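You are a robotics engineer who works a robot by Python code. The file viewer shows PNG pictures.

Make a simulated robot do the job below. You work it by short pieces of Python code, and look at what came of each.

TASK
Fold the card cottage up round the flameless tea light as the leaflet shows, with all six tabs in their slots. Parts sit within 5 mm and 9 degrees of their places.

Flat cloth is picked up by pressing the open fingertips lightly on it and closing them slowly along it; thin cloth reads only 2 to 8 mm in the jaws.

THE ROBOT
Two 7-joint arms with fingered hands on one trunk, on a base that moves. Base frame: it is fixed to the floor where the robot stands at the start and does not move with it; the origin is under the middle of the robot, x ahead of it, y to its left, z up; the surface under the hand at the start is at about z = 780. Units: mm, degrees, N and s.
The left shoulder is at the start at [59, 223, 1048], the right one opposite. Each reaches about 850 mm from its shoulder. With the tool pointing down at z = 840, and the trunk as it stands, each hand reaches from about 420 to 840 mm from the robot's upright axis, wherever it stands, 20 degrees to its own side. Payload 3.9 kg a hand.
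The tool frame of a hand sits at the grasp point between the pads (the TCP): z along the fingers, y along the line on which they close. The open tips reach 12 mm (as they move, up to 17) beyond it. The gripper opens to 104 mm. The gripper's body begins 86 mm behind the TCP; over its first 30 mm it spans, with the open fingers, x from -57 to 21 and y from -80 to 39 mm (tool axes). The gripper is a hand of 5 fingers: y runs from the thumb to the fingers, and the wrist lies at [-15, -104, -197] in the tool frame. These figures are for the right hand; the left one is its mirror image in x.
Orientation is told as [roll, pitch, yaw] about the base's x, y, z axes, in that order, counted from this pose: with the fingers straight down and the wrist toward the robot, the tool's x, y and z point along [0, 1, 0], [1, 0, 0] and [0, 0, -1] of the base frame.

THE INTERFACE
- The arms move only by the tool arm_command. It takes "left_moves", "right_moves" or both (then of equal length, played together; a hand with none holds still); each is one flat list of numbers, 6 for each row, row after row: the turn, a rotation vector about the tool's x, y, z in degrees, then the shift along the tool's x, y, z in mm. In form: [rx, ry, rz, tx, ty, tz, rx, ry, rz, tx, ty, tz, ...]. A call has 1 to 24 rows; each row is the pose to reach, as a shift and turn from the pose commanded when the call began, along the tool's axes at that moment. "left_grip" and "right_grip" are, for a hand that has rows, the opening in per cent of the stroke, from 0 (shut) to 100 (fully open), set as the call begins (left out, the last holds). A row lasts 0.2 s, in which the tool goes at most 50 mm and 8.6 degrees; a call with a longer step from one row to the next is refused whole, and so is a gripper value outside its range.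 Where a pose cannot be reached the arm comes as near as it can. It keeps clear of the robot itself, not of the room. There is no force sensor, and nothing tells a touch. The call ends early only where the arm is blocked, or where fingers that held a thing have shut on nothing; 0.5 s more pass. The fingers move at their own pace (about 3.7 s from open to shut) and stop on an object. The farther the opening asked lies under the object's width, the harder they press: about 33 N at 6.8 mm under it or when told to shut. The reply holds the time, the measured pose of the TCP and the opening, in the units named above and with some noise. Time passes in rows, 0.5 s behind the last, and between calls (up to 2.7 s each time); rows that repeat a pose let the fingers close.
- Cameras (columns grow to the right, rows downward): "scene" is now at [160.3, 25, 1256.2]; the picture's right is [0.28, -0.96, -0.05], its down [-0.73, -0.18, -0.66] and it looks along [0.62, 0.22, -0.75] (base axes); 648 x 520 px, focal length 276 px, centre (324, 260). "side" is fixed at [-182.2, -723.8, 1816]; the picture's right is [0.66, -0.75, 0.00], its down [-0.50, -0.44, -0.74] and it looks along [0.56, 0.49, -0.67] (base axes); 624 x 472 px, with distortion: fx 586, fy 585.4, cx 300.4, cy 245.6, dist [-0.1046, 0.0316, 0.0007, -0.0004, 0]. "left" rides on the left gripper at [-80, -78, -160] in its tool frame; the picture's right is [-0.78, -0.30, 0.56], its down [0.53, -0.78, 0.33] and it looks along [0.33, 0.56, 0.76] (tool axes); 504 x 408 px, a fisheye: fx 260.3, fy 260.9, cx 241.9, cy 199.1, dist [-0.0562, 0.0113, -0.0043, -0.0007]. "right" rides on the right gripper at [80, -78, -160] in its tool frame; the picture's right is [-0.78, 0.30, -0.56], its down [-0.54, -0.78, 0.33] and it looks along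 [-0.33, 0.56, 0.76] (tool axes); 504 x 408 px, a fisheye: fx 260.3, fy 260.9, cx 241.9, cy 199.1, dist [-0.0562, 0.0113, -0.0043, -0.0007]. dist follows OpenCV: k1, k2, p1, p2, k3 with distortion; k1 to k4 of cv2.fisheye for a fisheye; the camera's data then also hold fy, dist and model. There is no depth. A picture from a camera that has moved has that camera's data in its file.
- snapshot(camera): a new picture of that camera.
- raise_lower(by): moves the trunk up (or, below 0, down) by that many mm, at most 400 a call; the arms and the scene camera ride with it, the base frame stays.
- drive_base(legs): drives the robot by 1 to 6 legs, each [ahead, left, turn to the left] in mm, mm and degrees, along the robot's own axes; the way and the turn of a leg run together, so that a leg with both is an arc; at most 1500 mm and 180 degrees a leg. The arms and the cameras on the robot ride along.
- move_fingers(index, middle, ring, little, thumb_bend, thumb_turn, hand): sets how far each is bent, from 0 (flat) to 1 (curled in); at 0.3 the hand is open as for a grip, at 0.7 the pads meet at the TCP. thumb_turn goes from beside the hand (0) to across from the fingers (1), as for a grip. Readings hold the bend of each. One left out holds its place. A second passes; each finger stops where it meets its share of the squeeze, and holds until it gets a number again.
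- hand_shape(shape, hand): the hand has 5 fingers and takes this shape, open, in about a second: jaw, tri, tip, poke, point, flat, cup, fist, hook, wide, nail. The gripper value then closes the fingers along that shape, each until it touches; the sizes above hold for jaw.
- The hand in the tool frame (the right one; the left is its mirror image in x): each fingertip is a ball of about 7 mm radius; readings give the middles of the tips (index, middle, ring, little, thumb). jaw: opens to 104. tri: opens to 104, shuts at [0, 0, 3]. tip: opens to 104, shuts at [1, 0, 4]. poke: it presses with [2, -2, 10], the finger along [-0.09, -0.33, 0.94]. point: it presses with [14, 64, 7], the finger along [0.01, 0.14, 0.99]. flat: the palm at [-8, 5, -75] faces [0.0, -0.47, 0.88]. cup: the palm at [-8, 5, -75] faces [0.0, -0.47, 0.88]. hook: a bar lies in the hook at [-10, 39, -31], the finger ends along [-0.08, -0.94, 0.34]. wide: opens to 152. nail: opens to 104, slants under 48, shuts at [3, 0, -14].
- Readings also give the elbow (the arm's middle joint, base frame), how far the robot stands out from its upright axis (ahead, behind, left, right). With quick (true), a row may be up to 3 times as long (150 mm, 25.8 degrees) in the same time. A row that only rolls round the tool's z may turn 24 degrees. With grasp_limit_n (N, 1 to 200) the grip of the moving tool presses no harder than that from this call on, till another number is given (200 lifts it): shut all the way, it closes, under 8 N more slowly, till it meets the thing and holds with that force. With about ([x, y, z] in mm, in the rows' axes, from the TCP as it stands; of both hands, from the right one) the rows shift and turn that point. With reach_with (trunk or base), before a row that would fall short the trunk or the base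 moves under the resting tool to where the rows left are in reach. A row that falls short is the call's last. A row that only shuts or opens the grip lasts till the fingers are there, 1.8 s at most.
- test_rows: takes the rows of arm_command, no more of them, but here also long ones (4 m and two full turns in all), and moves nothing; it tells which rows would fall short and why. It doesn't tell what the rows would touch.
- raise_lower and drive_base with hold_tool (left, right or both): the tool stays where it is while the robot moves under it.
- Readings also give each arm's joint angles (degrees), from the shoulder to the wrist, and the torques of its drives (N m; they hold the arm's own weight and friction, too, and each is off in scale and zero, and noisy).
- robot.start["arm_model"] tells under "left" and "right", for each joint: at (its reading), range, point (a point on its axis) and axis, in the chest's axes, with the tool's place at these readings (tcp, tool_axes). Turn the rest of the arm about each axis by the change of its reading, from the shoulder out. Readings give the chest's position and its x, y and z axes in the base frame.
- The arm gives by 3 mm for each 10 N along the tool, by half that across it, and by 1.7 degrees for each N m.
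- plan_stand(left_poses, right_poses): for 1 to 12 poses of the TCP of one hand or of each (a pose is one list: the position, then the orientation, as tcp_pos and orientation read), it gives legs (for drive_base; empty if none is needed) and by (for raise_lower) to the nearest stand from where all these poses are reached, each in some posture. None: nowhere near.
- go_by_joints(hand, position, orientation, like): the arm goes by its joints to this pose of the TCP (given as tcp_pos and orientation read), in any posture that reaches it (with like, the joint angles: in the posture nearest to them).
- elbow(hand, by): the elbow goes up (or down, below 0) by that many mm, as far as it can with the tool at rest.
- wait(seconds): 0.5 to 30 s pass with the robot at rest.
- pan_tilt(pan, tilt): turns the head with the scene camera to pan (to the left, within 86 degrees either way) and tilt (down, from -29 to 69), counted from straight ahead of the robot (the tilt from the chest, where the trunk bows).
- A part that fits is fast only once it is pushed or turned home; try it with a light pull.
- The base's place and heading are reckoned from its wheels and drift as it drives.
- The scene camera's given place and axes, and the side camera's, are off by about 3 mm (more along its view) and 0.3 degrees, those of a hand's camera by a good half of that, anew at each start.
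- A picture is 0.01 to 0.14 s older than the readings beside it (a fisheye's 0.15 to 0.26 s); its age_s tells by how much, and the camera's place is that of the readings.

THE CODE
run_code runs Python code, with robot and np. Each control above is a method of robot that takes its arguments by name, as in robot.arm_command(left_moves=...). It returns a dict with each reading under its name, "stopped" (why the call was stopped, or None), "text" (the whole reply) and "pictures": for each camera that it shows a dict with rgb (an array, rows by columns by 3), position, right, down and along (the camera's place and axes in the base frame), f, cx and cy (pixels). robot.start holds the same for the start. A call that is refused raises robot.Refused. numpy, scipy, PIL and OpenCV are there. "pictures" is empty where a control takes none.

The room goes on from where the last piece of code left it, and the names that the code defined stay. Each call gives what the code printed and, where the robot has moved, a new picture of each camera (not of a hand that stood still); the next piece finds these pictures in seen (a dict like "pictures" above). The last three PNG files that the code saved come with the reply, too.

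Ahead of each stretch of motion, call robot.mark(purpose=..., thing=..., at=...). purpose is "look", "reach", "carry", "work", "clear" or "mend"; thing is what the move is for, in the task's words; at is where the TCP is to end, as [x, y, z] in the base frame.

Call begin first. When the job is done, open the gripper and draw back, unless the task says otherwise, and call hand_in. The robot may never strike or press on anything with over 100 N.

Request:
begin()

```text
The code runs in /workdir/runs/start0.
time: 0.0
left_tcp_pos: [447.5, 300.5, 1031.2]
left_orientation: [0.0, 0.1, 0.0]
left_opening: 103.7
left_shape: jaw
left_bend: [0.3, 0.3, 0.3, 0.3, 0.3, 0.97]
left_fingertips: [[-6.1, 57.8, 3.3], [11.3, 59.5, 4.6], [27.8, 60.3, -0.5], [42.1, 57.0, -19.3], [-1.0, -58.6, 1.6]]
left_joint angles: [80.8, 56.7, -25.1, 120.5, 71.8, -114.4, 43.3]
left_joint torques: [10.2, 3.17, 4.79, -0.31, -0.49, 0.66, -0.03]
left_elbow: [241.0, 491.3, 1004.3]
right_tcp_pos: [588.6, -137.3, 1010.5]
right_orientation: [0.0, 0.1, 0.0]
right_opening: 103.6
right_shape: jaw
right_bend: [0.3, 0.3, 0.3, 0.3, 0.3, 0.97]
right_fingertips: [[6.8, 57.6, 3.1], [-11.1, 59.8, 3.9], [-27.5, 58.7, 0.0], [-42.8, 57.2, -18.5], [0.4, -58.7, 1.6]]
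right_joint angles: [100.6, 32.0, -61.4, 94.5, -119.8, 98.6, -127.5]
right_joint torques: [16.2, 0.75, 4.77, 0.98, -0.6, -0.59, 0.12]
right_elbow: [347.4, -383.8, 1061.4]
trunk travel left (down, up): [-173.0, 218.0]
robot x, y, heading: [-2.9, -4.6, 0.1]
stands out: [664.0, 424.0, 574.0, 459.0]
chest position: [21.1, 0.5, 1055.6]
chest axes: [[0.9852, -0.0001, -0.1717], [0.0, 1.0, -0.0008], [0.1717, 0.0008, 0.9852]]
head pan, tilt: [16.3, 39.2]
at 0 s; pictures: scene, right, left, side
```

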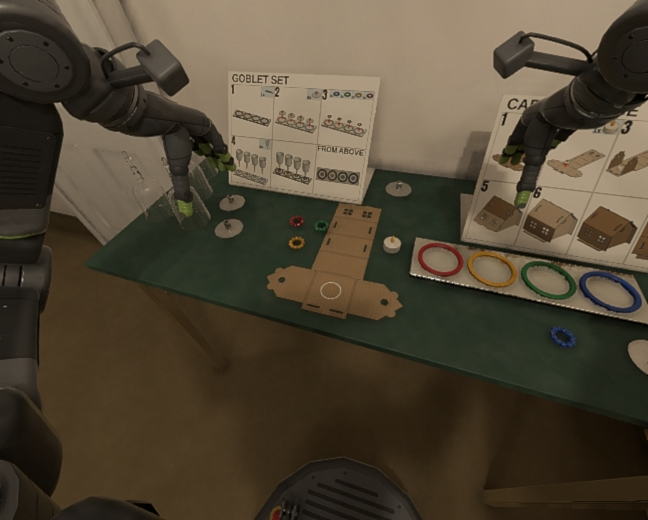

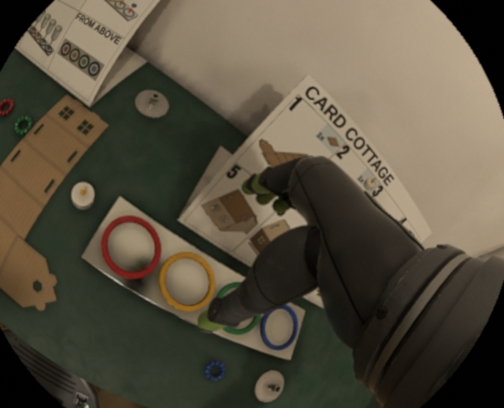

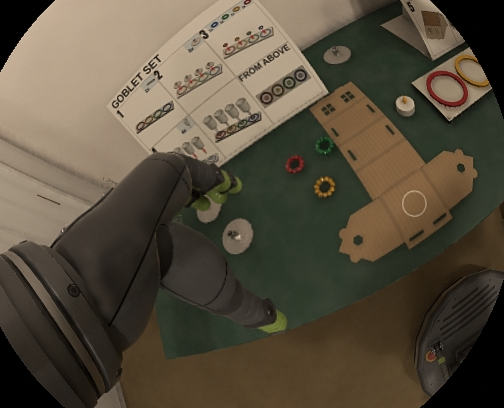

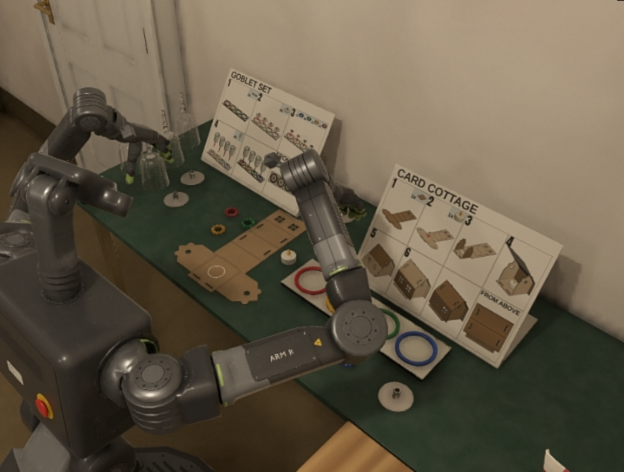

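```python
from PIL import Image
import cv2, json
print(robot.start.keys())
P=robot.start['pictures']
for k,v in P.items():
    print(k,{a:(b if a!='rgb' else b.shape) for a,b in v.items()})
print(robot.start['arm_model'])
def crop(p,box,s,name):
    im=Image.fromarray(np.asarray(p['rgb'] if isinstance(p,dict) else p).astype(np.uint8)).crop(box)
    im=im.resize((int(im.width*s),int(im.height*s)),Image.BICUBIC); im.save(name)
crop(P['side'],(350,150,580,380),5,'a.png')
crop(P['scene'],(250,180,430,340),6,'b.png')
crop(P['left'],(290,60,504,280),5,'c.png')
```

```text
dict_keys(['stopped', 'text', 'time', 'left_tcp_pos', 'left_orientation', 'left_opening', 'left_shape', 'left_bend', 'left_fingertips', 'left_joint angles', 'left_joint torques', 'left_elbow', 'right_tcp_pos', 'right_orientation', 'right_opening', 'right_shape', 'right_bend', 'right_fingertips', 'right_joint angles', 'right_joint torques', 'right_elbow', 'trunk travel left (down, up)', 'robot x, y, heading', 'stands out', 'chest position', 'chest axes', 'head pan, tilt', 'pictures', 'arm_model'])
scene {'position': array([ 160.3,   25. , 1256.2]), 'right': array([ 0.2767, -0.9598, -0.0475]), 'down': array([-0.7303, -0.1779, -0.6596]), 'along': array([ 0.6246,  0.2172, -0.7502]), 'f': 276.1, 'cx': 324.0, 'cy': 260.0, 'age_s': 0.032, 'rgb': (520, 648, 3)}
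right {'position': array([ 509.4,  -58. , 1169.4]), 'right': array([ 0.2972, -0.7762,  0.5561]), 'down': array([-0.7775, -0.5348, -0.3308]), 'along': array([ 0.5542, -0.3341, -0.7625]), 'f': 260.3, 'cx': 241.9, 'cy': 199.1, 'fy': 260.9, 'dist': array([-0.0562,  0.0113, -0.0043, -0.0007]), 'model': 'fisheye', 'age_s': 0.245, 'rgb': (408, 504, 3)}
left {'position': array([ 371.6,  222. , 1192.1]), 'right': array([-0.2966, -0.7762, -0.5563]), 'down': array([-0.7769,  0.5349, -0.3321]), 'along': array([ 0.5554,  0.3337, -0.7617]), 'f': 260.3, 'cx': 241.9, 'cy': 199.1, 'fy': 260.9, 'dist': array([-0.0562,  0.0113, -0.0043, -0.0007]), 'model': 'fisheye', 'age_s': 0.164, 'rgb': (408, 504, 3)}
side {'position': array([-182.2, -723.8, 1816. ]), 'right': array([ 0.6593, -0.7519,  0.    ]), 'down': array([-0.5037, -0.4417, -0.7424]), 'along': array([ 0.5582,  0.4895, -0.67  ]), 'f': 586.0, 'cx': 300.4, 'cy': 245.6, 'fy': 585.4, 'dist': array([-0.1046,  0.0316,  0.0007, -0.0004,  0.    ]), 'model': 'radial', 'age_s': 0.058, 'rgb': (472, 624, 3)}
{'left': {'at': [80.79, 56.71, -25.14, 120.48, 71.75, -114.38, 43.33], 'range': [[-66.0, 170.0], [-23.0, 147.0], [-147.0, 147.0], [2.0, 144.0], [-164.0, 164.0], [-115.0, 115.0], [-172.0, 172.0]], 'point': [[37.7, 152.7, 0.5], [37.6, 222.2, 0.5], [90.9, 304.4, -7.9], [225.0, 491.4, -10.9], [254.0, 443.0, 70.2], [284.9, 314.3, 227.6], [325.1, 314.4, 190.0]], 'axis': [[0.0001, -1.0, -0.0008], [0.158, -0.0007, 0.9874], [-0.5418, -0.8361, 0.0861], [0.6802, -0.4963, -0.5395], [-0.1507, 0.6255, -0.7655], [-0.4683, -0.7271, -0.502], [-0.7308, -0.0006, 0.6826]], 'slides': [False, False, False, False, False, False, False], 'tcp': [421.9, 299.5, 51.3], 'tool_axes': [[-0.0001, 1.0, 0.0007], [0.985, 0.0, 0.1728], [0.1728, 0.0007, -0.985]]}, 'right': {'at':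 [100.57, 31.97, -61.44, 94.53, -119.79, 98.62, -127.48], 'range': [[-66.0, 170.0], [-23.0, 147.0], [-147.0, 147.0], [2.0, 144.0], [-164.0, 164.0], [-115.0, 115.0], [-172.0, 172.0]], 'point': [[37.7, -154.4, 0.2], [37.7, -223.9, 0.2], [119.6, -275.9, 15.6], [318.2, -382.4, 62.7], [364.5, -315.9, 119.3], [426.4, -154.7, 230.8], [466.6, -154.6, 193.3]], 'axis': [[0.0001, -1.0, -0.0008], [0.1855, 0.0008, -0.9826], [0.8337, -0.5295, 0.157], [-0.4117, -0.4063, 0.8157], [0.3012, 0.7842, 0.5426], [-0.5419, 0.6089, -0.5793], [0.7307, 0.0007, -0.6827]], 'slides': [False, False, False, False, False, False, False], 'tcp': [563.4, -139.5, 54.6], 'tool_axes': [[-0.0001, 1.0, 0.0009], [0.985, 0.0, 0.1726], [0.1726, 0.0009, -0.985]]}}
at 0 s; pictures: a.png, b.png, c.png
```

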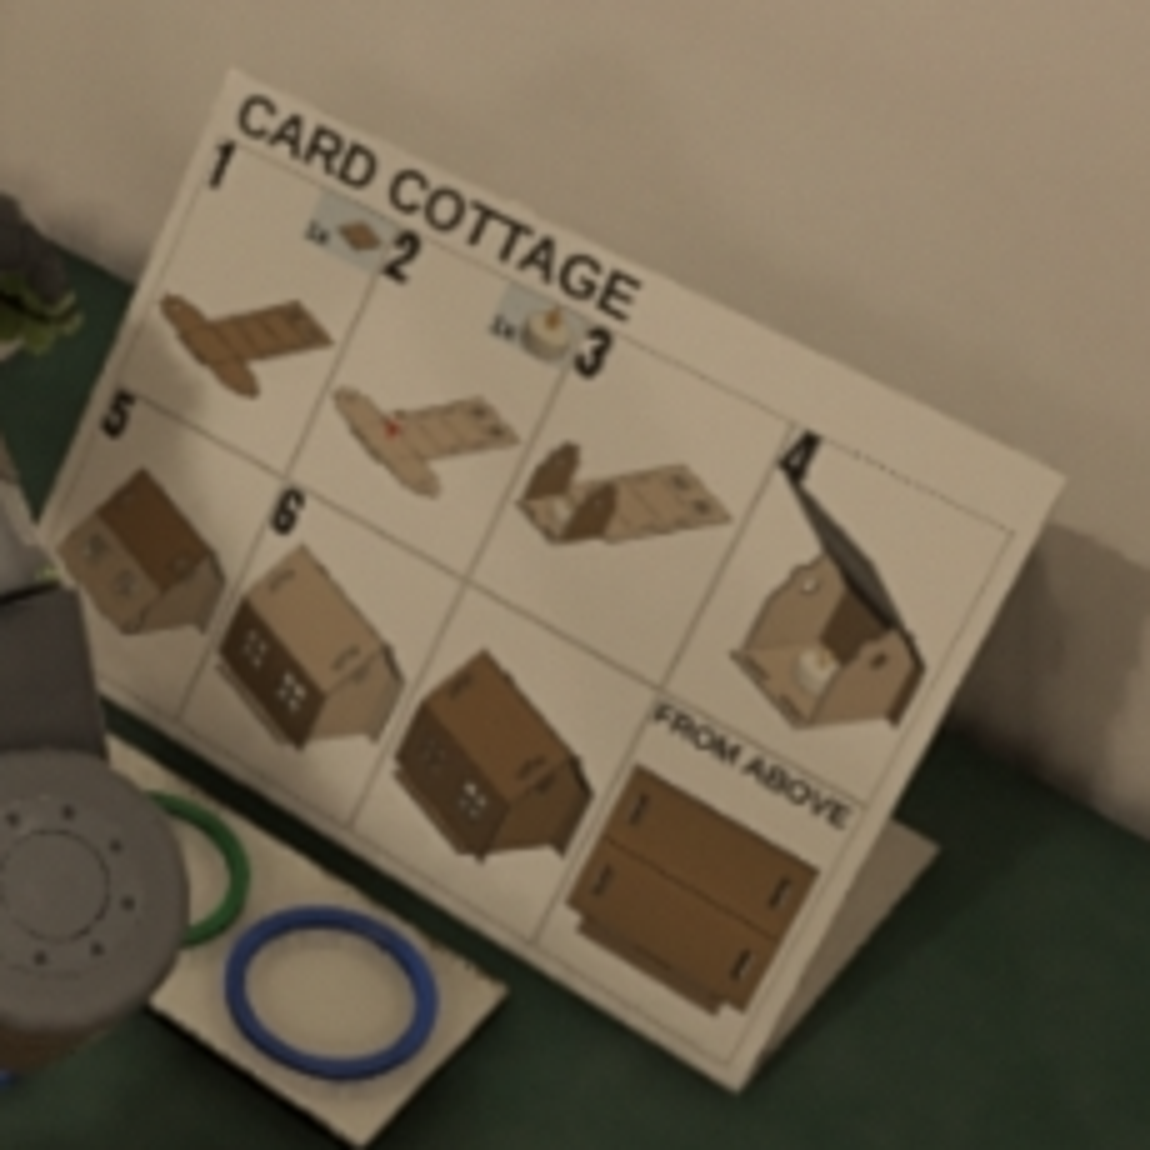

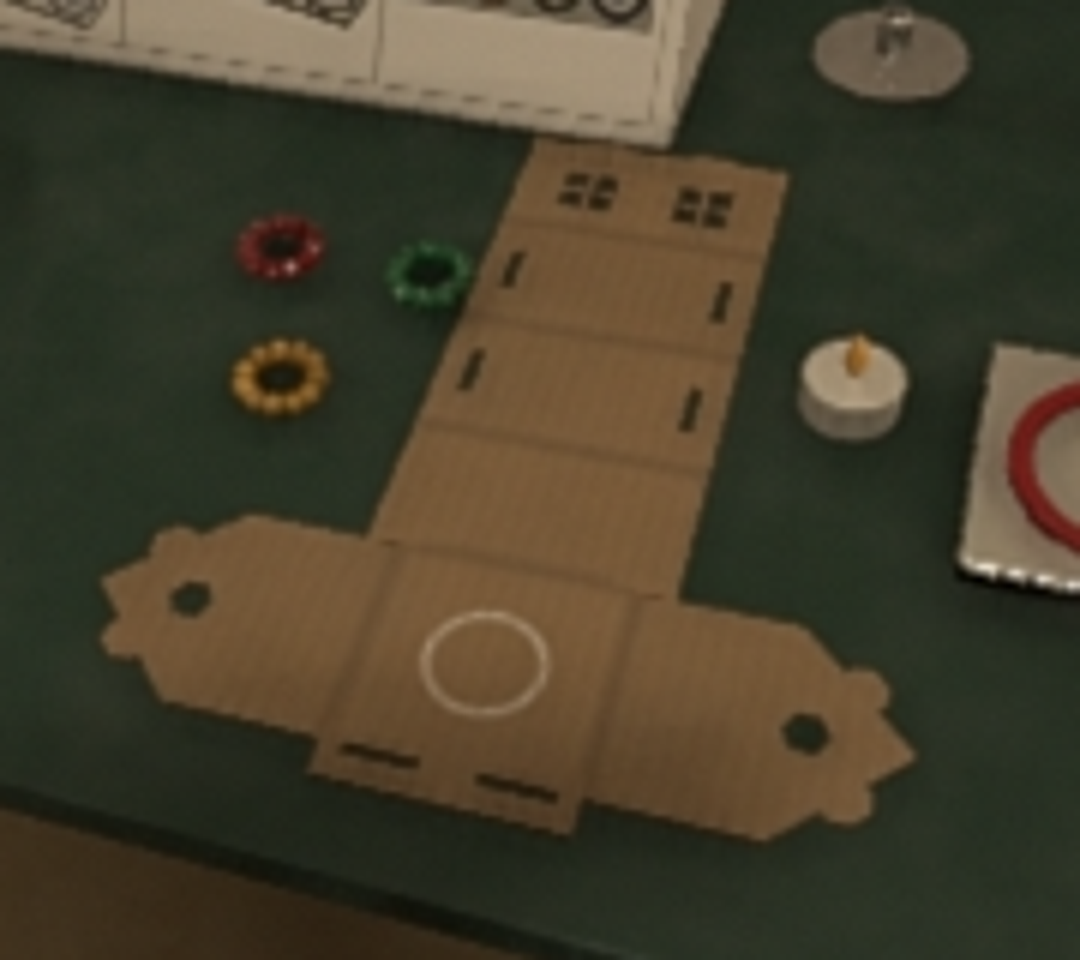

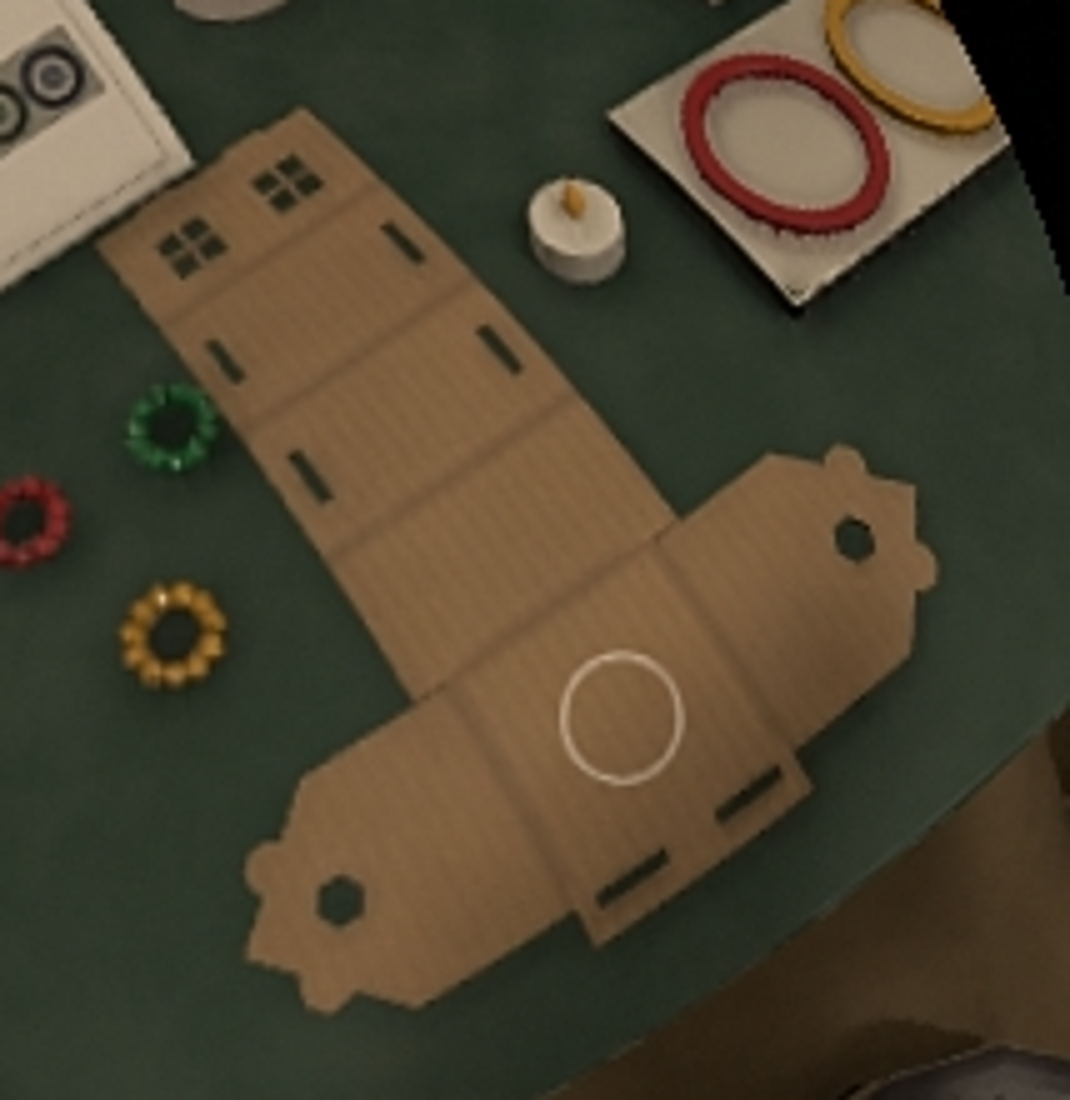

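```python
from scipy.spatial.transform import Rotation as Rot
from scipy.optimize import least_squares
def camR(p): return np.array([p['right'],p['down'],p['along']],float)
def proj(p,X):
    X=np.atleast_2d(np.asarray(X,float)); c=(X-p['position'])@camR(p).T
    fx=p['f']; fy=p.get('fy',fx); m=p.get('model')
    if m=='fisheye':
        r=np.hypot(c[:,0],c[:,1]); th=np.arctan2(r,c[:,2]); k=p['dist']
        td=th*(1+k[0]*th**2+k[1]*th**4+k[2]*th**6+k[3]*th**8); s=td/np.maximum(r,1e-9)
        x=c[:,0]*s;y=c[:,1]*s
    else:
        x=c[:,0]/c[:,2];y=c[:,1]/c[:,2]
        if m=='radial':
            k1,k2,p1,p2,k3=p['dist']; r2=x*x+y*y; d=1+k1*r2+k2*r2**2+k3*r2**3
            x,y=x*d+2*p1*x*y+p2*(r2+2*x*x), y*d+p1*(r2+2*y*y)+2*p2*x*y
    return np.stack([fx*x+p['cx'],fy*y+p['cy']],1)
def ray(p,uv):
    fx=p['f']; fy=p.get('fy',fx); m=p.get('model')
    x=(uv[0]-p['cx'])/fx;y=(uv[1]-p['cy'])/fy
    if m=='fisheye':
        td=np.hypot(x,y);k=p['dist'];th=td
        for _ in range(30): th=td/(1+k[0]*th**2+k[1]*th**4+k[2]*th**6+k[3]*th**8)
        d=np.array([x/td*np.sin(th),y/td*np.sin(th),np.cos(th)])
    elif m=='radial':
        K=np.array([[fx,0,p['cx']],[0,fy,p['cy']],[0,0,1]])
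        q=cv2.undistortPoints(np.array([[uv]],float),K,np.array(p['dist']))[0,0]; d=np.array([q[0],q[1],1])
    else: d=np.array([x,y,1])
    d=camR(p).T@d; return d/np.linalg.norm(d)
def onz(p,uv,z):
    d=ray(p,uv); return p['position']+d*(z-p['position'][2])/d[2]
def tri(obs):
    A=np.zeros((3,3));b=np.zeros(3)
    for p,uv in obs:
        d=ray(p,uv);M=np.eye(3)-np.outer(d,d);A+=M;b+=M@p['position']
    X=np.linalg.solve(A,b); return X,[np.round(proj(p,X)[0]-uv,1) for p,uv in obs]
def snap(c,n=6):
    ps=[robot.snapshot(camera=c)['pictures'][c] for _ in range(n)]
    p=dict(ps[0]); p['rgb']=np.mean([q['rgb'].astype(float) for q in ps],0)
    for k in ['position','right','down','along']: p[k]=np.mean([q[k] for q in ps],0)
    return p
def rect(p,o,u,v,w,h,s):
    jj,ii=np.meshgrid(np.arange(int(w*s)),np.arange(int(h*s)))
    X=np.array(o,float)+jj.reshape(-1,1)/s*np.array(u,float)+ii.reshape(-1,1)/s*np.array(v,float)
    uv=proj(p,X).astype(np.float32).reshape(int(h*s),int(w*s),2)
    return cv2.remap(p['rgb'].astype(np.float32),uv[...,0],uv[...,1],cv2.INTER_CUBIC)
def sv(a,name,g=1.0): Image.fromarray(np.clip(a*g,0,255).astype(np.uint8)).save(name)
S0={c:snap(c) for c in ['scene','left','right','side']}
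for c,n in zip(['scene','left','right'],'abc'):
    sv(rect(S0[c],[850,350,780],[0,-1,0],[-1,0,0],450,450,2.2),n+'.png',1.5)
print(robot.snapshot(camera='scene')['text'])
```

```text
taken
at 0 s; pictures: a.png, b.png, c.png
```

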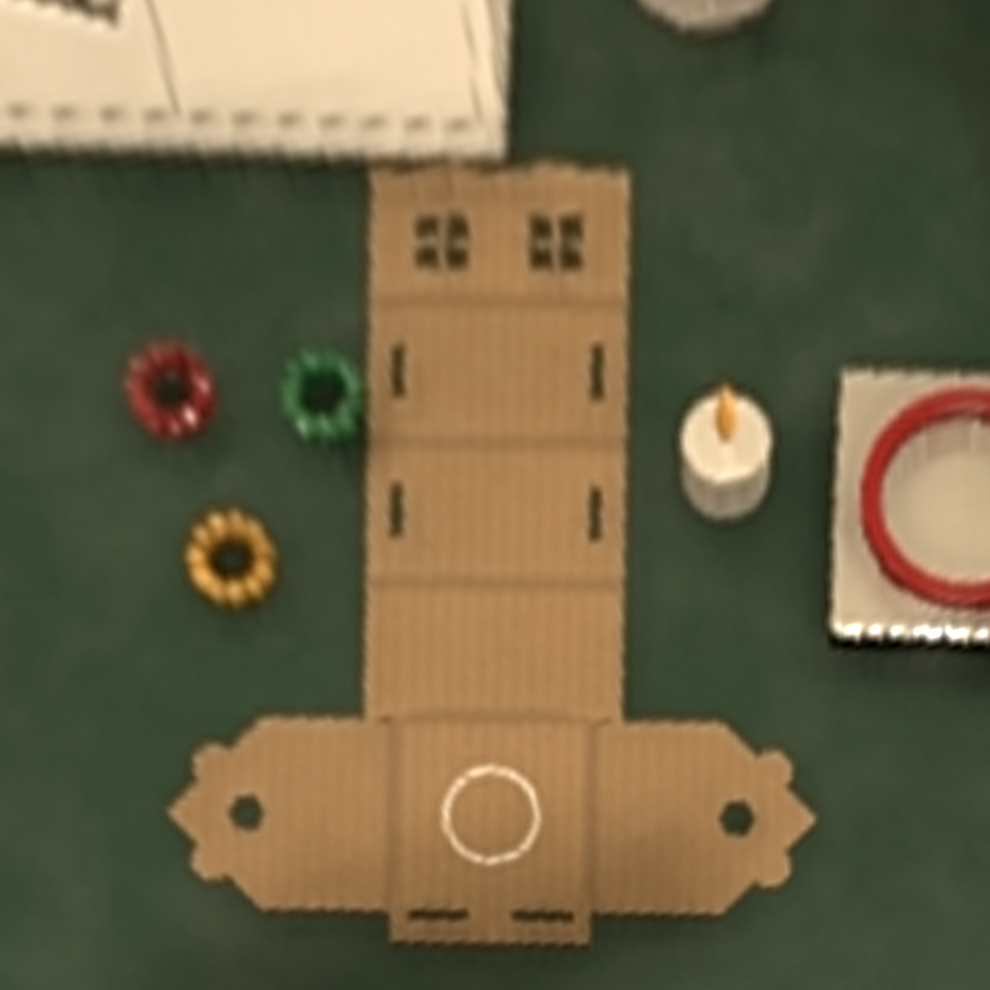

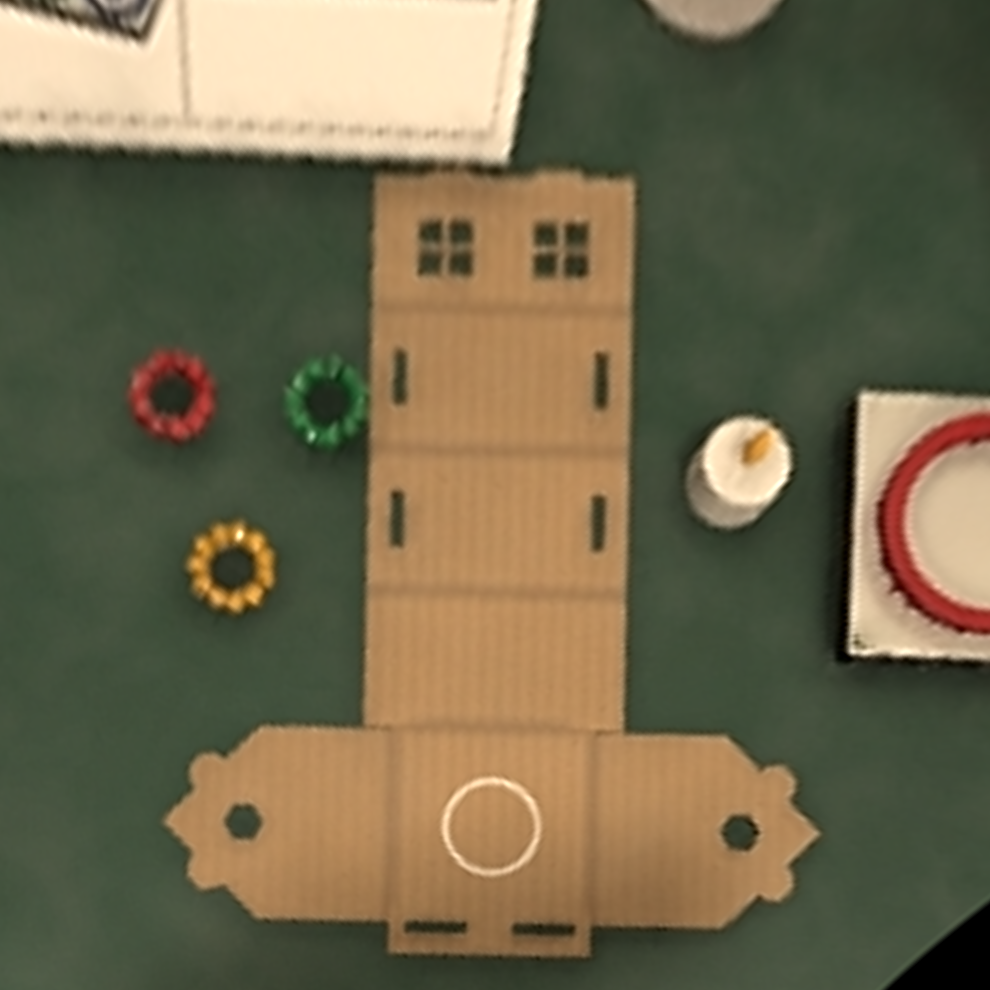

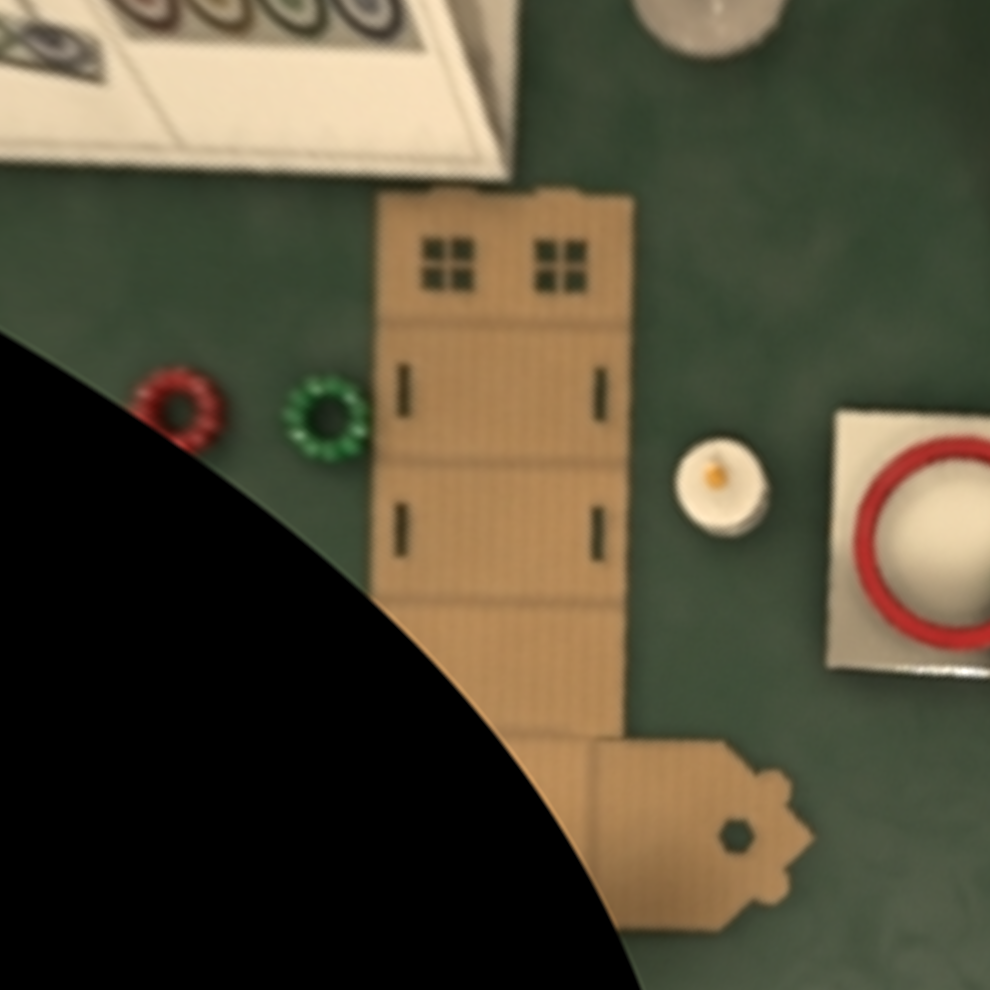

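```python
crop(S0['side']['rgb']*1.6,(165,195,325,315),7,'a.png')
src=np.float32([[396,163],[563,245],[497.5,368],[340,285]])
im=S0['side']['rgb']
H=cv2.getPerspectiveTransform(np.float32([[396,163],[563,245],[497.5,368],[348,280]]),np.float32([[0,0],[1500,0],[1500,1000],[0,1000]]))
sv(cv2.warpPerspective(im.astype(np.float32),H,(1500,1000),flags=cv2.INTER_CUBIC),'b.png',1.4)
crop(S0['scene']['rgb']*1.4,(455,85,648,275),6,'c.png')
```

```text
at 0 s; pictures: a.png, b.png, c.png
```

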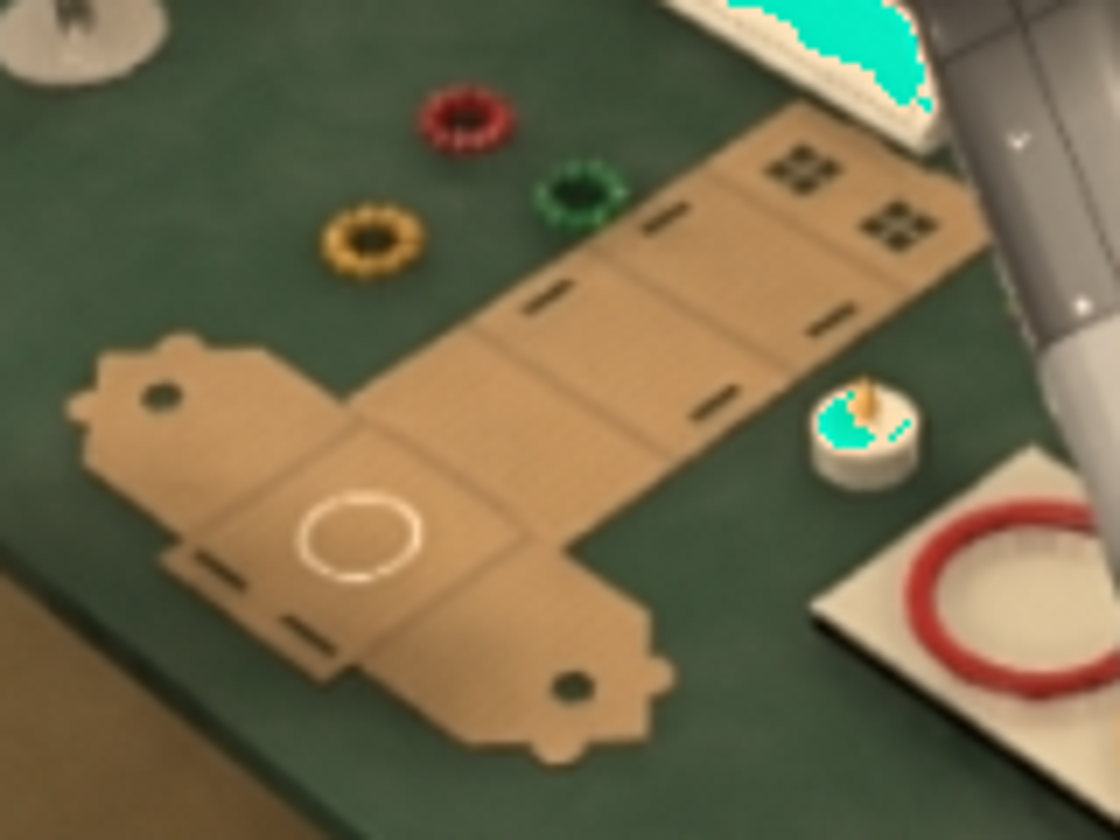

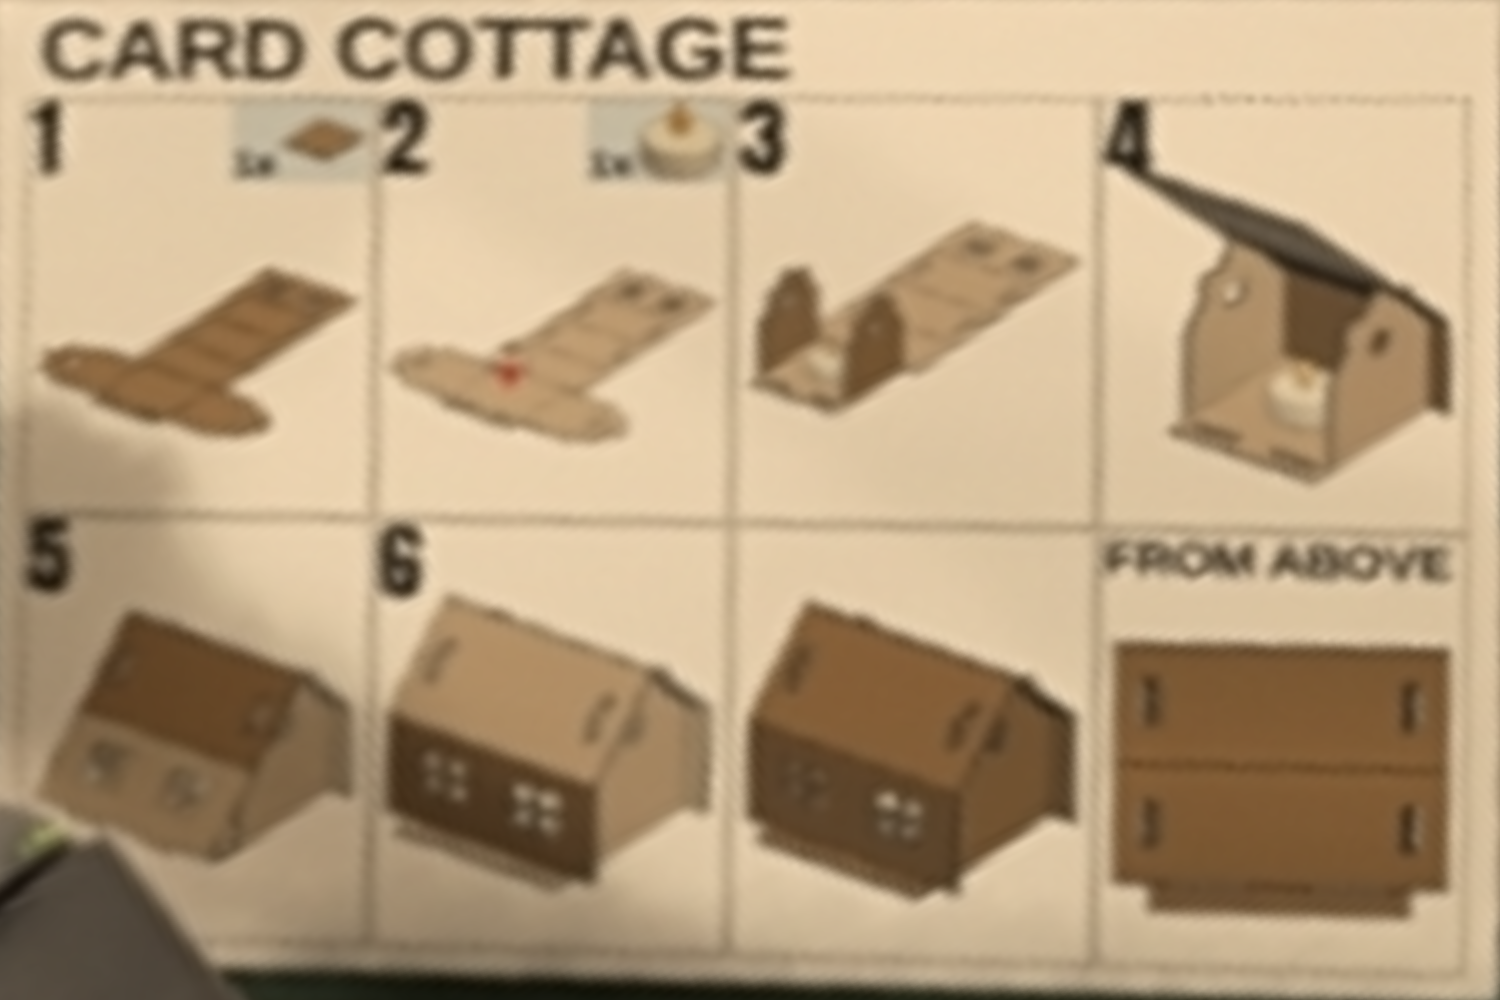

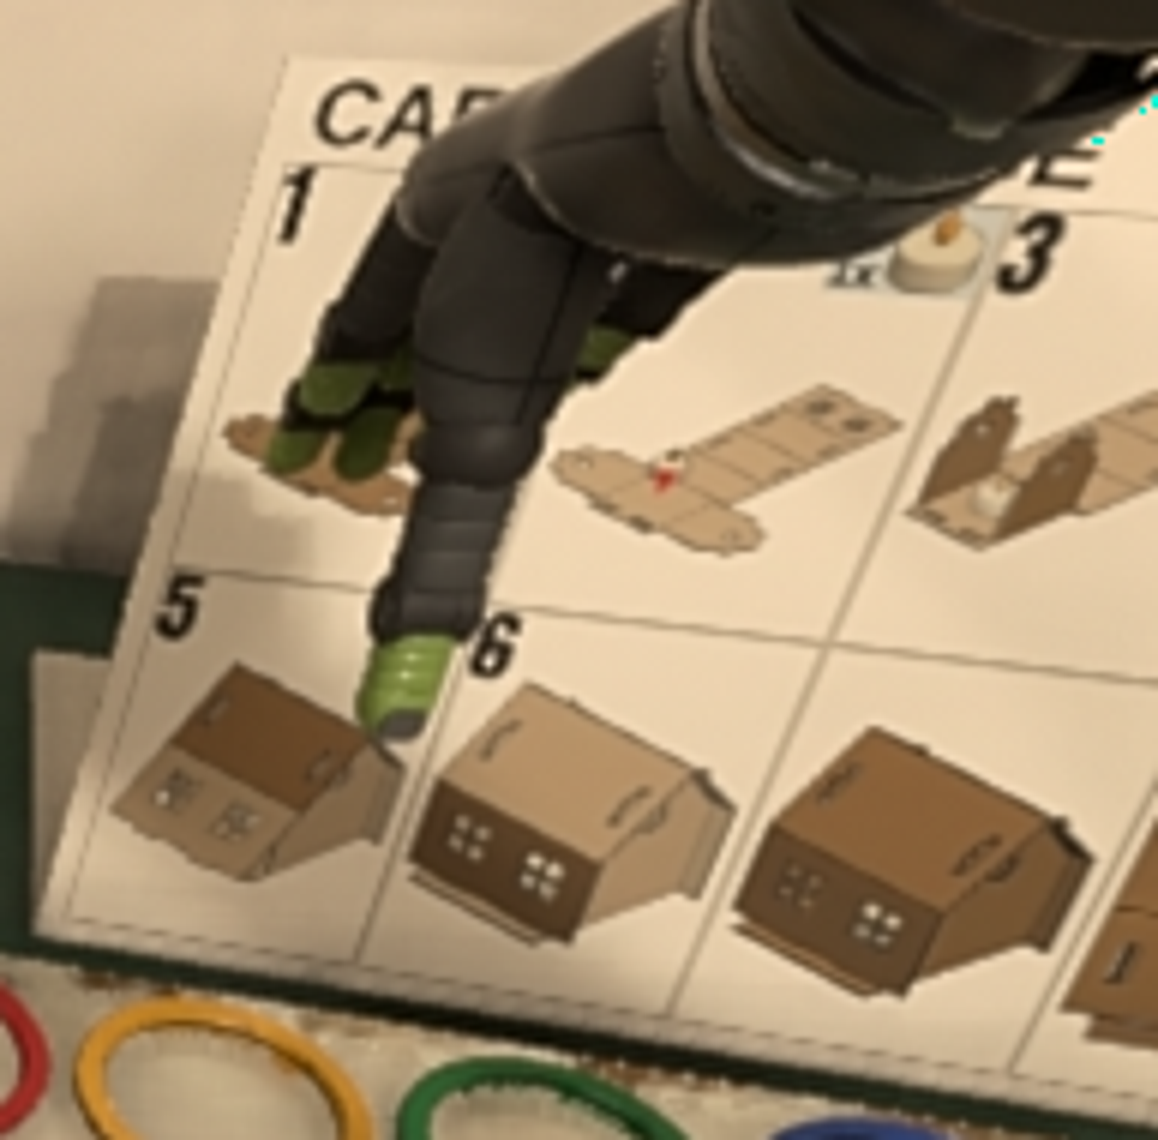

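```python
def crop(p,box,s,name,g=1.0):
    a=np.asarray(p['rgb'] if isinstance(p,dict) else p)*g
    im=Image.fromarray(np.clip(a,0,255).astype(np.uint8)).crop(box)
    im=im.resize((int(im.width*s),int(im.height*s)),Image.BICUBIC); im.save(name)
RR={c:rect(S0[c],[900,500,780],[0,-1,0],[-1,0,0],700,560,2.2) for c in S0}
def gray(a): return (a[...,0]).astype(np.float32)
feat={'ring':(491,826),'slotL':(436,928),'slotR':(543,930),'holeL':(243,822),'holeR':(740,832),'tipL':(185,822),'tipR':(800,833),
'inL':(366,728),'inR':(624,733),'s1L':(397,519),'s1R':(598,522),'s2L':(400,377),'s2R':(601,381),'wL':(446,247),'wR':(561,250),'yel':(232,566),'red':(173,396),'grn':(326,402),
'gLb':(262,727),'gLf':(260,918),'gRb':(726,737),'gRf':(723,928)}
obs={}
for n,(j,i) in feat.items():
    j+=330;i+=110; r=60 if n in('ring','yel','red','grn') else 40
    T=cv2.GaussianBlur(gray(RR['left']),(0,0),2)[i-r:i+r+1,j-r:j+r+1]
    obs[n]={}
    for c in S0:
        W=cv2.GaussianBlur(gray(RR[c]),(0,0),1.5)[i-r-35:i+r+36,j-r-35:j+r+36]
        m=cv2.matchTemplate(W,T,cv2.TM_CCOEFF_NORMED); _,mx,_,(a,b)=cv2.minMaxLoc(m)
        if mx<0.85 or W[35:-35,35:-35].min()<3 or not(0<a<70 and 0<b<70): continue
        da=(m[b,a-1]-m[b,a+1])/(2*(m[b,a-1]-2*m[b,a]+m[b,a+1])); db=(m[b-1,a]-m[b+1,a])/(2*(m[b-1,a]-2*m[b,a]+m[b+1,a]))
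        X=np.array([900-(i+b+db-35)/2.2,500-(j+a+da-35)/2.2,780])
        obs[n][c]=proj(S0[c],X)[0]
    if len(obs[n])>1:
        X,e=tri([(S0[c],uv) for c,uv in obs[n].items()]); print(n,X.round(1),list(obs[n]),e)
def adj(p,d):
    q=dict(p); Rm=Rot.from_rotvec(np.radians(d[3:])).as_matrix()
    q['position']=p['position']+d[:3]
    for k in ['right','down','along']: q[k]=Rm@p[k]
    return q
names=[n for n in obs if len(obs[n])>1]; cams=list(S0)
def res(v):
    r=[]
    for ci,c in enumerate(cams):
        d=v[ci*6:ci*6+6]; q=adj(S0[c],d); s=1 if c in('scene','side') else .6
        r+=list(d[:3]/(3*s))+list(d[3:]/(.3*s))
        for ni,n in enumerate(names):
            if c in obs[n]: r+=list((proj(q,v[24+3*ni:27+3*ni])[0]-obs[n][c])/0.12)
    return np.array(r)
v0=np.concatenate([np.zeros(24)]+[tri([(S0[c],uv) for c,uv in obs[n].items()])[0] for n in names])
so=least_squares(res,v0,loss='soft_l1')
for ci,c in enumerate(cams): print(c,so.x[ci*6:ci*6+6].round(2))
for ni,n in enumerate(names): print(n,so.x[24+3*ni:27+3*ni].round(1))
print(np.sqrt(np.mean(so.fun**2)))
sv(RR['scene'],'a.png',1.6)
```

```text
ring [472.  127.2 784.2] ['scene', 'left', 'side'] [array([-1.2,  1.8]), array([0.7, 0.6]), array([ 1.7, -1.5])]
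slotL [426.9 151.6 783.2] ['scene', 'left', 'side'] [array([-1.5,  2. ]), array([0.6, 0.2]), array([ 1.7, -1.3])]
slotR [425.8 103.9 784.3] ['scene', 'left', 'side'] [array([-1.3,  2.1]), array([0.5, 0.3]), array([ 1.6, -1.4])]
holeL [474.2 238.6 782.3] ['scene', 'left', 'side'] [array([-1.5,  1.5]), array([0.9, 0.5]), array([ 1.7, -1.2])]
holeR [469.9  15.6 784.5] ['scene', 'left', 'right', 'side'] [array([-0.7,  2.1]), array([0.4, 0.3]), array([-0.9, -0.1]), array([ 1.9, -1.5])]
tipL [474.3 264.8 782.2] ['scene', 'left', 'side'] [array([-1.5,  1.5]), array([0.9, 0.5]), array([ 1.8, -1.2])]
tipR [469.5 -11.5 784.6] ['scene', 'left', 'right', 'side'] [array([-0.8,  2.1]), array([0.4, 0.2]), array([-0.6, -0. ]), array([ 1.7, -1.5])]
inL [515.3 183.4 785. ] ['scene', 'left', 'side'] [array([-1.2,  1.5]), array([0.9, 0.7]), array([ 1.6, -1.5])]
inR [513.9  67.  784.3] ['scene', 'left', 'right', 'side'] [array([-0.7,  2. ]), array([0.8, 0.3]), array([-0.8, -0.7]), array([ 1.7, -1.4])]
s1L [608.8 168.8 783.6] ['scene', 'left', 'right', 'side'] [array([-0.6,  1.5]), array([1.5, 0.8]), array([-0.9, -1.3]), array([ 1.8, -1.3])]
s1R [606.9  79.2 785.2] ['scene', 'left', 'right', 'side'] [array([-0.4,  1.5]), array([1.2, 0.8]), array([-1., -1.]), array([ 1.6, -1.4])]
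s2L [671.4 167.4 784.3] ['scene', 'left', 'right', 'side'] [array([-0.4,  1.4]), array([1.6, 0.9]), array([-1. , -1.4]), array([ 1.6, -1.3])]
s2R [669.2  77.9 786. ] ['scene', 'left', 'right', 'side'] [array([-0.3,  1.4]), array([1.3, 0.7]), array([-0.9, -1.1]), array([ 1.4, -1.4])]
wL [728.3 146.9 785.6] ['scene', 'left', 'right', 'side'] [array([-0.2,  1.3]), array([1.6, 0.9]), array([-0.8, -1.4]), array([ 1.3, -1.4])]
wR [726.6  95.9 786.3] ['scene', 'left', 'right', 'side'] [array([-0.1,  1.3]), array([1.5, 0.8]), array([-0.9, -1.4]), array([ 1.2, -1.5])]
yel [585.4 242.9 788. ] ['scene', 'left', 'side'] [array([-1.1,  1.1]), array([1.3, 1. ]), array([ 1.5, -1.5])]
red [658.4 268.7 790.2] ['scene', 'left', 'side'] [array([-0.8,  0.7]), array([1.6, 1.1]), array([ 1.2, -1.6])]
grn [658.5 200.5 785.6] ['scene', 'left', 'right', 'side'] [array([-0.5,  1.5]), array([1.9, 1.2]), array([-0.8, -1.6]), array([ 1.8, -1.5])]
gLb [516.4 229.7 783.6] ['scene', 'left', 'side'] [array([-1.5,  1.4]), array([1.1, 0.5]), array([ 1.7, -1.3])]
gLf [431.1 231.1 782.1] ['scene', 'left', 'side'] [array([-1.7,  1.6]), array([0.7, 0.5]), array([ 1.9, -1.1])]
gRb [512.2  21.9 784.9] ['scene', 'left', 'right', 'side'] [array([-0.5,  2. ]), array([0.6, 0.3]), array([-0.7, -0.4]), array([ 1.5, -1.5])]
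gRf [426.9  23.4 784.4] ['scene', 'left', 'right', 'side'] [array([-1. ,  2.1]), array([0.3, 0.3]), array([-0.9,  0.2]), array([ 2.3, -1.3])]
scene [-3.81  1.88  0.1   0.16  0.14 -0.27]
left [ 0.18 -0.49 -4.32 -0.09  0.04  0.17]
right [ 0.74 -0.39  3.71  0.24  0.02  0.06]
side [-0.06  0.81  0.02  0.   -0.16 -0.17]
ring [472.8 127.8 783.3]
slotL [427.4 152.1 783.2]
slotR [426.5 104.6 783.7]
holeL [474.3 238.4 783.1]
holeR [470.5  16.6 783.2]
tipL [474.1 264.3 783.5]
tipR [470.1 -10.5 783.1]
inL [516.1 183.8 784.2]
inR [514.6  68.2 783.2]
s1L [610.  170.  782.7]
s1R [608.7  80.4 783. ]
s2L [673.6 168.9 782.4]
s2R [671.9  79.2 782.9]
wL [731.6 148.6 782.7]
wR [730.3  97.3 782.8]
yel [586.8 243.5 786.4]
red [661.3 269.8 786.9]
grn [660.  201.8 784.6]
gLb [516.9 229.9 783.4]
gLf [431.2 230.8 783.4]
gRb [513.   23.  783.4]
gRf [427.5  24.3 783.6]
0.7139499315796576
at 0 s; pictures: a.png
```

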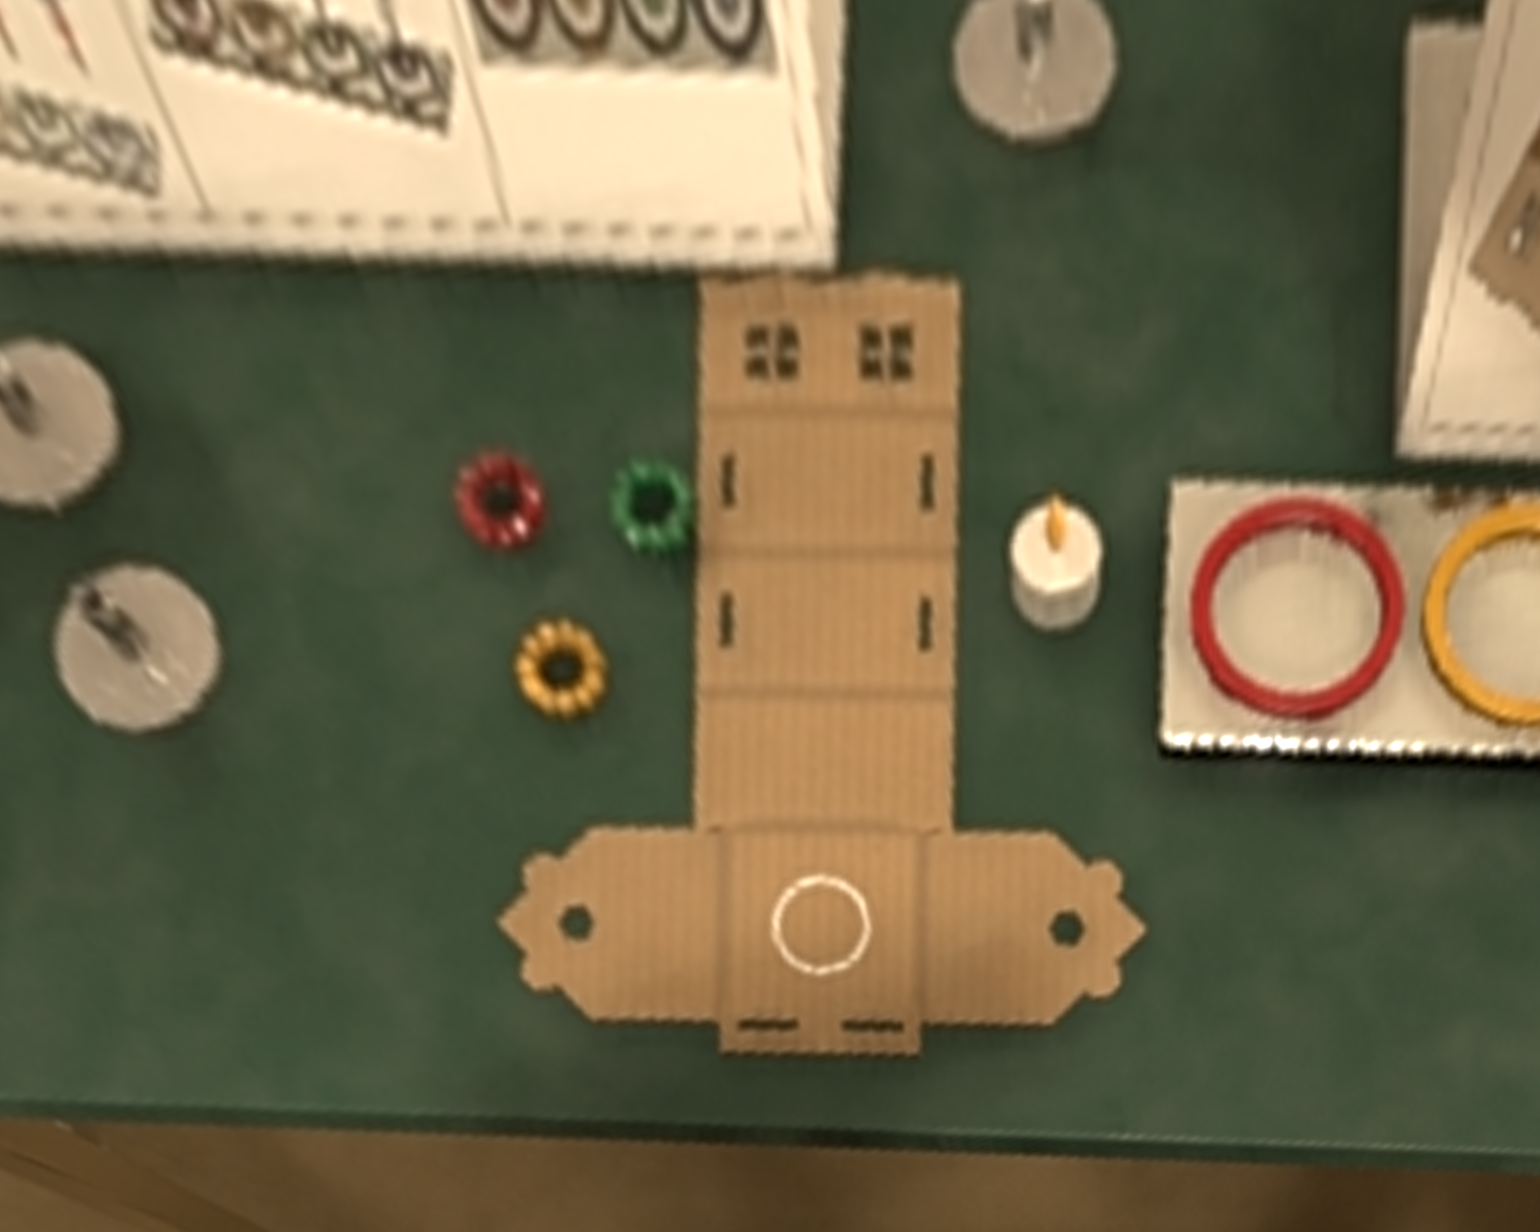

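```python
ADJ={c:so.x[i*6:i*6+6].copy() for i,c in enumerate(cams)}
A0={c:adj(S0[c],ADJ[c]) for c in S0}
for c in S0: print(c,S0[c]['position'],S0[c]['along'])
def Rz(a): return Rot.from_euler('z',a,degrees=True).as_matrix()
C0=np.array([472.5,127.6,783.1]); CY=-1.0
def grid(img,o,s,step=10,sx=-1,sy=-1):
    img=np.clip(img,0,255).astype(np.uint8).copy(); h,w=img.shape[:2]; ov=img.copy()
    for k in range(-100,101):
        j=(k*step-o[0])*sx*s
        if 0<=j<w: cv2.line(ov,(int(round(j)),0),(int(round(j)),h),(0,255,255),1); cv2.putText(img,str(k*step),(int(j)+1,10),0,.35,(255,255,0),1)
        i=(k*step-o[1])*sy*s
        if 0<=i<h: cv2.line(ov,(0,int(round(i))),(w,int(round(i))),(0,255,255),1); cv2.putText(img,str(k*step),(0,int(i)-2),0,.35,(255,255,0),1)
    return cv2.addWeighted(img,.8,ov,.2,0)
Rc=Rz(CY)
a=rect(A0['left'],C0+Rc@[70,160,0],Rc@[0,-1,0],Rc@[-1,0,0],320,140,5); sv(grid(a*1.5,(160,70),5),'a.png')
a=rect(A0['right'],C0+Rc@[310,70,0],Rc@[0,-1,0],Rc@[-1,0,0],240,290,5); sv(grid(a*1.4,(70,310),5),'b.png')
crop(S0['scene'],(150,100,260,230),8,'c.png',2.0)
R0=np.array([[0,1,0],[1,0,0],[0,0,-1]],float).T
def ori2R(o): return Rot.from_euler('xyz',o,degrees=True).as_matrix()@R0
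def R2ori(R): return Rot.from_matrix(R@R0.T).as_euler('xyz',degrees=True)
AM=robot.start['arm_model']
def fk(h,q,chest):
    m=AM[h]; R=np.eye(3); t=np.zeros(3); pts=[]
    for i in range(7):
        a=np.array(m['axis'][i]);p=np.array(m['point'][i]); pts.append(R@p+t)
        Ri=Rot.from_rotvec(a/np.linalg.norm(a)*np.radians(q[i]-m['at'][i])).as_matrix()
        t=t+R@(p-Ri@p); R=R@Ri
    cp,cR=chest
    return cp+cR@(R@np.array(m['tcp'])+t), cR@R@np.array(m['tool_axes']).T, [cp+cR@p for p in pts]
def chest_of(r): return np.array(r['chest position']),np.array(r['chest axes']).T
for h in ['left','right']:
    p,R,pts=fk(h,robot.start[h+'_joint angles'],chest_of(robot.start)); print(p.round(1),R2ori(R).round(1),np.round(pts))
```

```text
scene [ 160.3   25.  1256.2] [ 0.6246  0.2172 -0.7502]
left [ 371.6  222.  1192.1] [ 0.5554  0.3337 -0.7617]
right [ 509.4  -58.  1169.4] [ 0.5542 -0.3341 -0.7625]
side [-182.2 -723.8 1816. ] [ 0.5582  0.4895 -0.67  ]
[ 445.4  299.9 1033.6] [-0.  -0.1 -0.1] [[  58.  153. 1049.]
 [  58.  223. 1049.]
 [ 109.  305. 1032.]
 [ 241.  492. 1006.]
 [ 283.  444. 1081.]
 [ 341.  315. 1231.]
 [ 374.  315. 1187.]]
[ 585.8 -139.3 1013.3] [ 0.  -0.1 -0. ] [[  58. -154. 1049.]
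 [  58. -223. 1050.]
 [ 142. -275. 1051.]
 [ 345. -382. 1063.]
 [ 401. -316. 1111.]
 [ 481. -154. 1210.]
 [ 514. -154. 1167.]]
at 0 s; pictures: a.png, b.png, c.png
```

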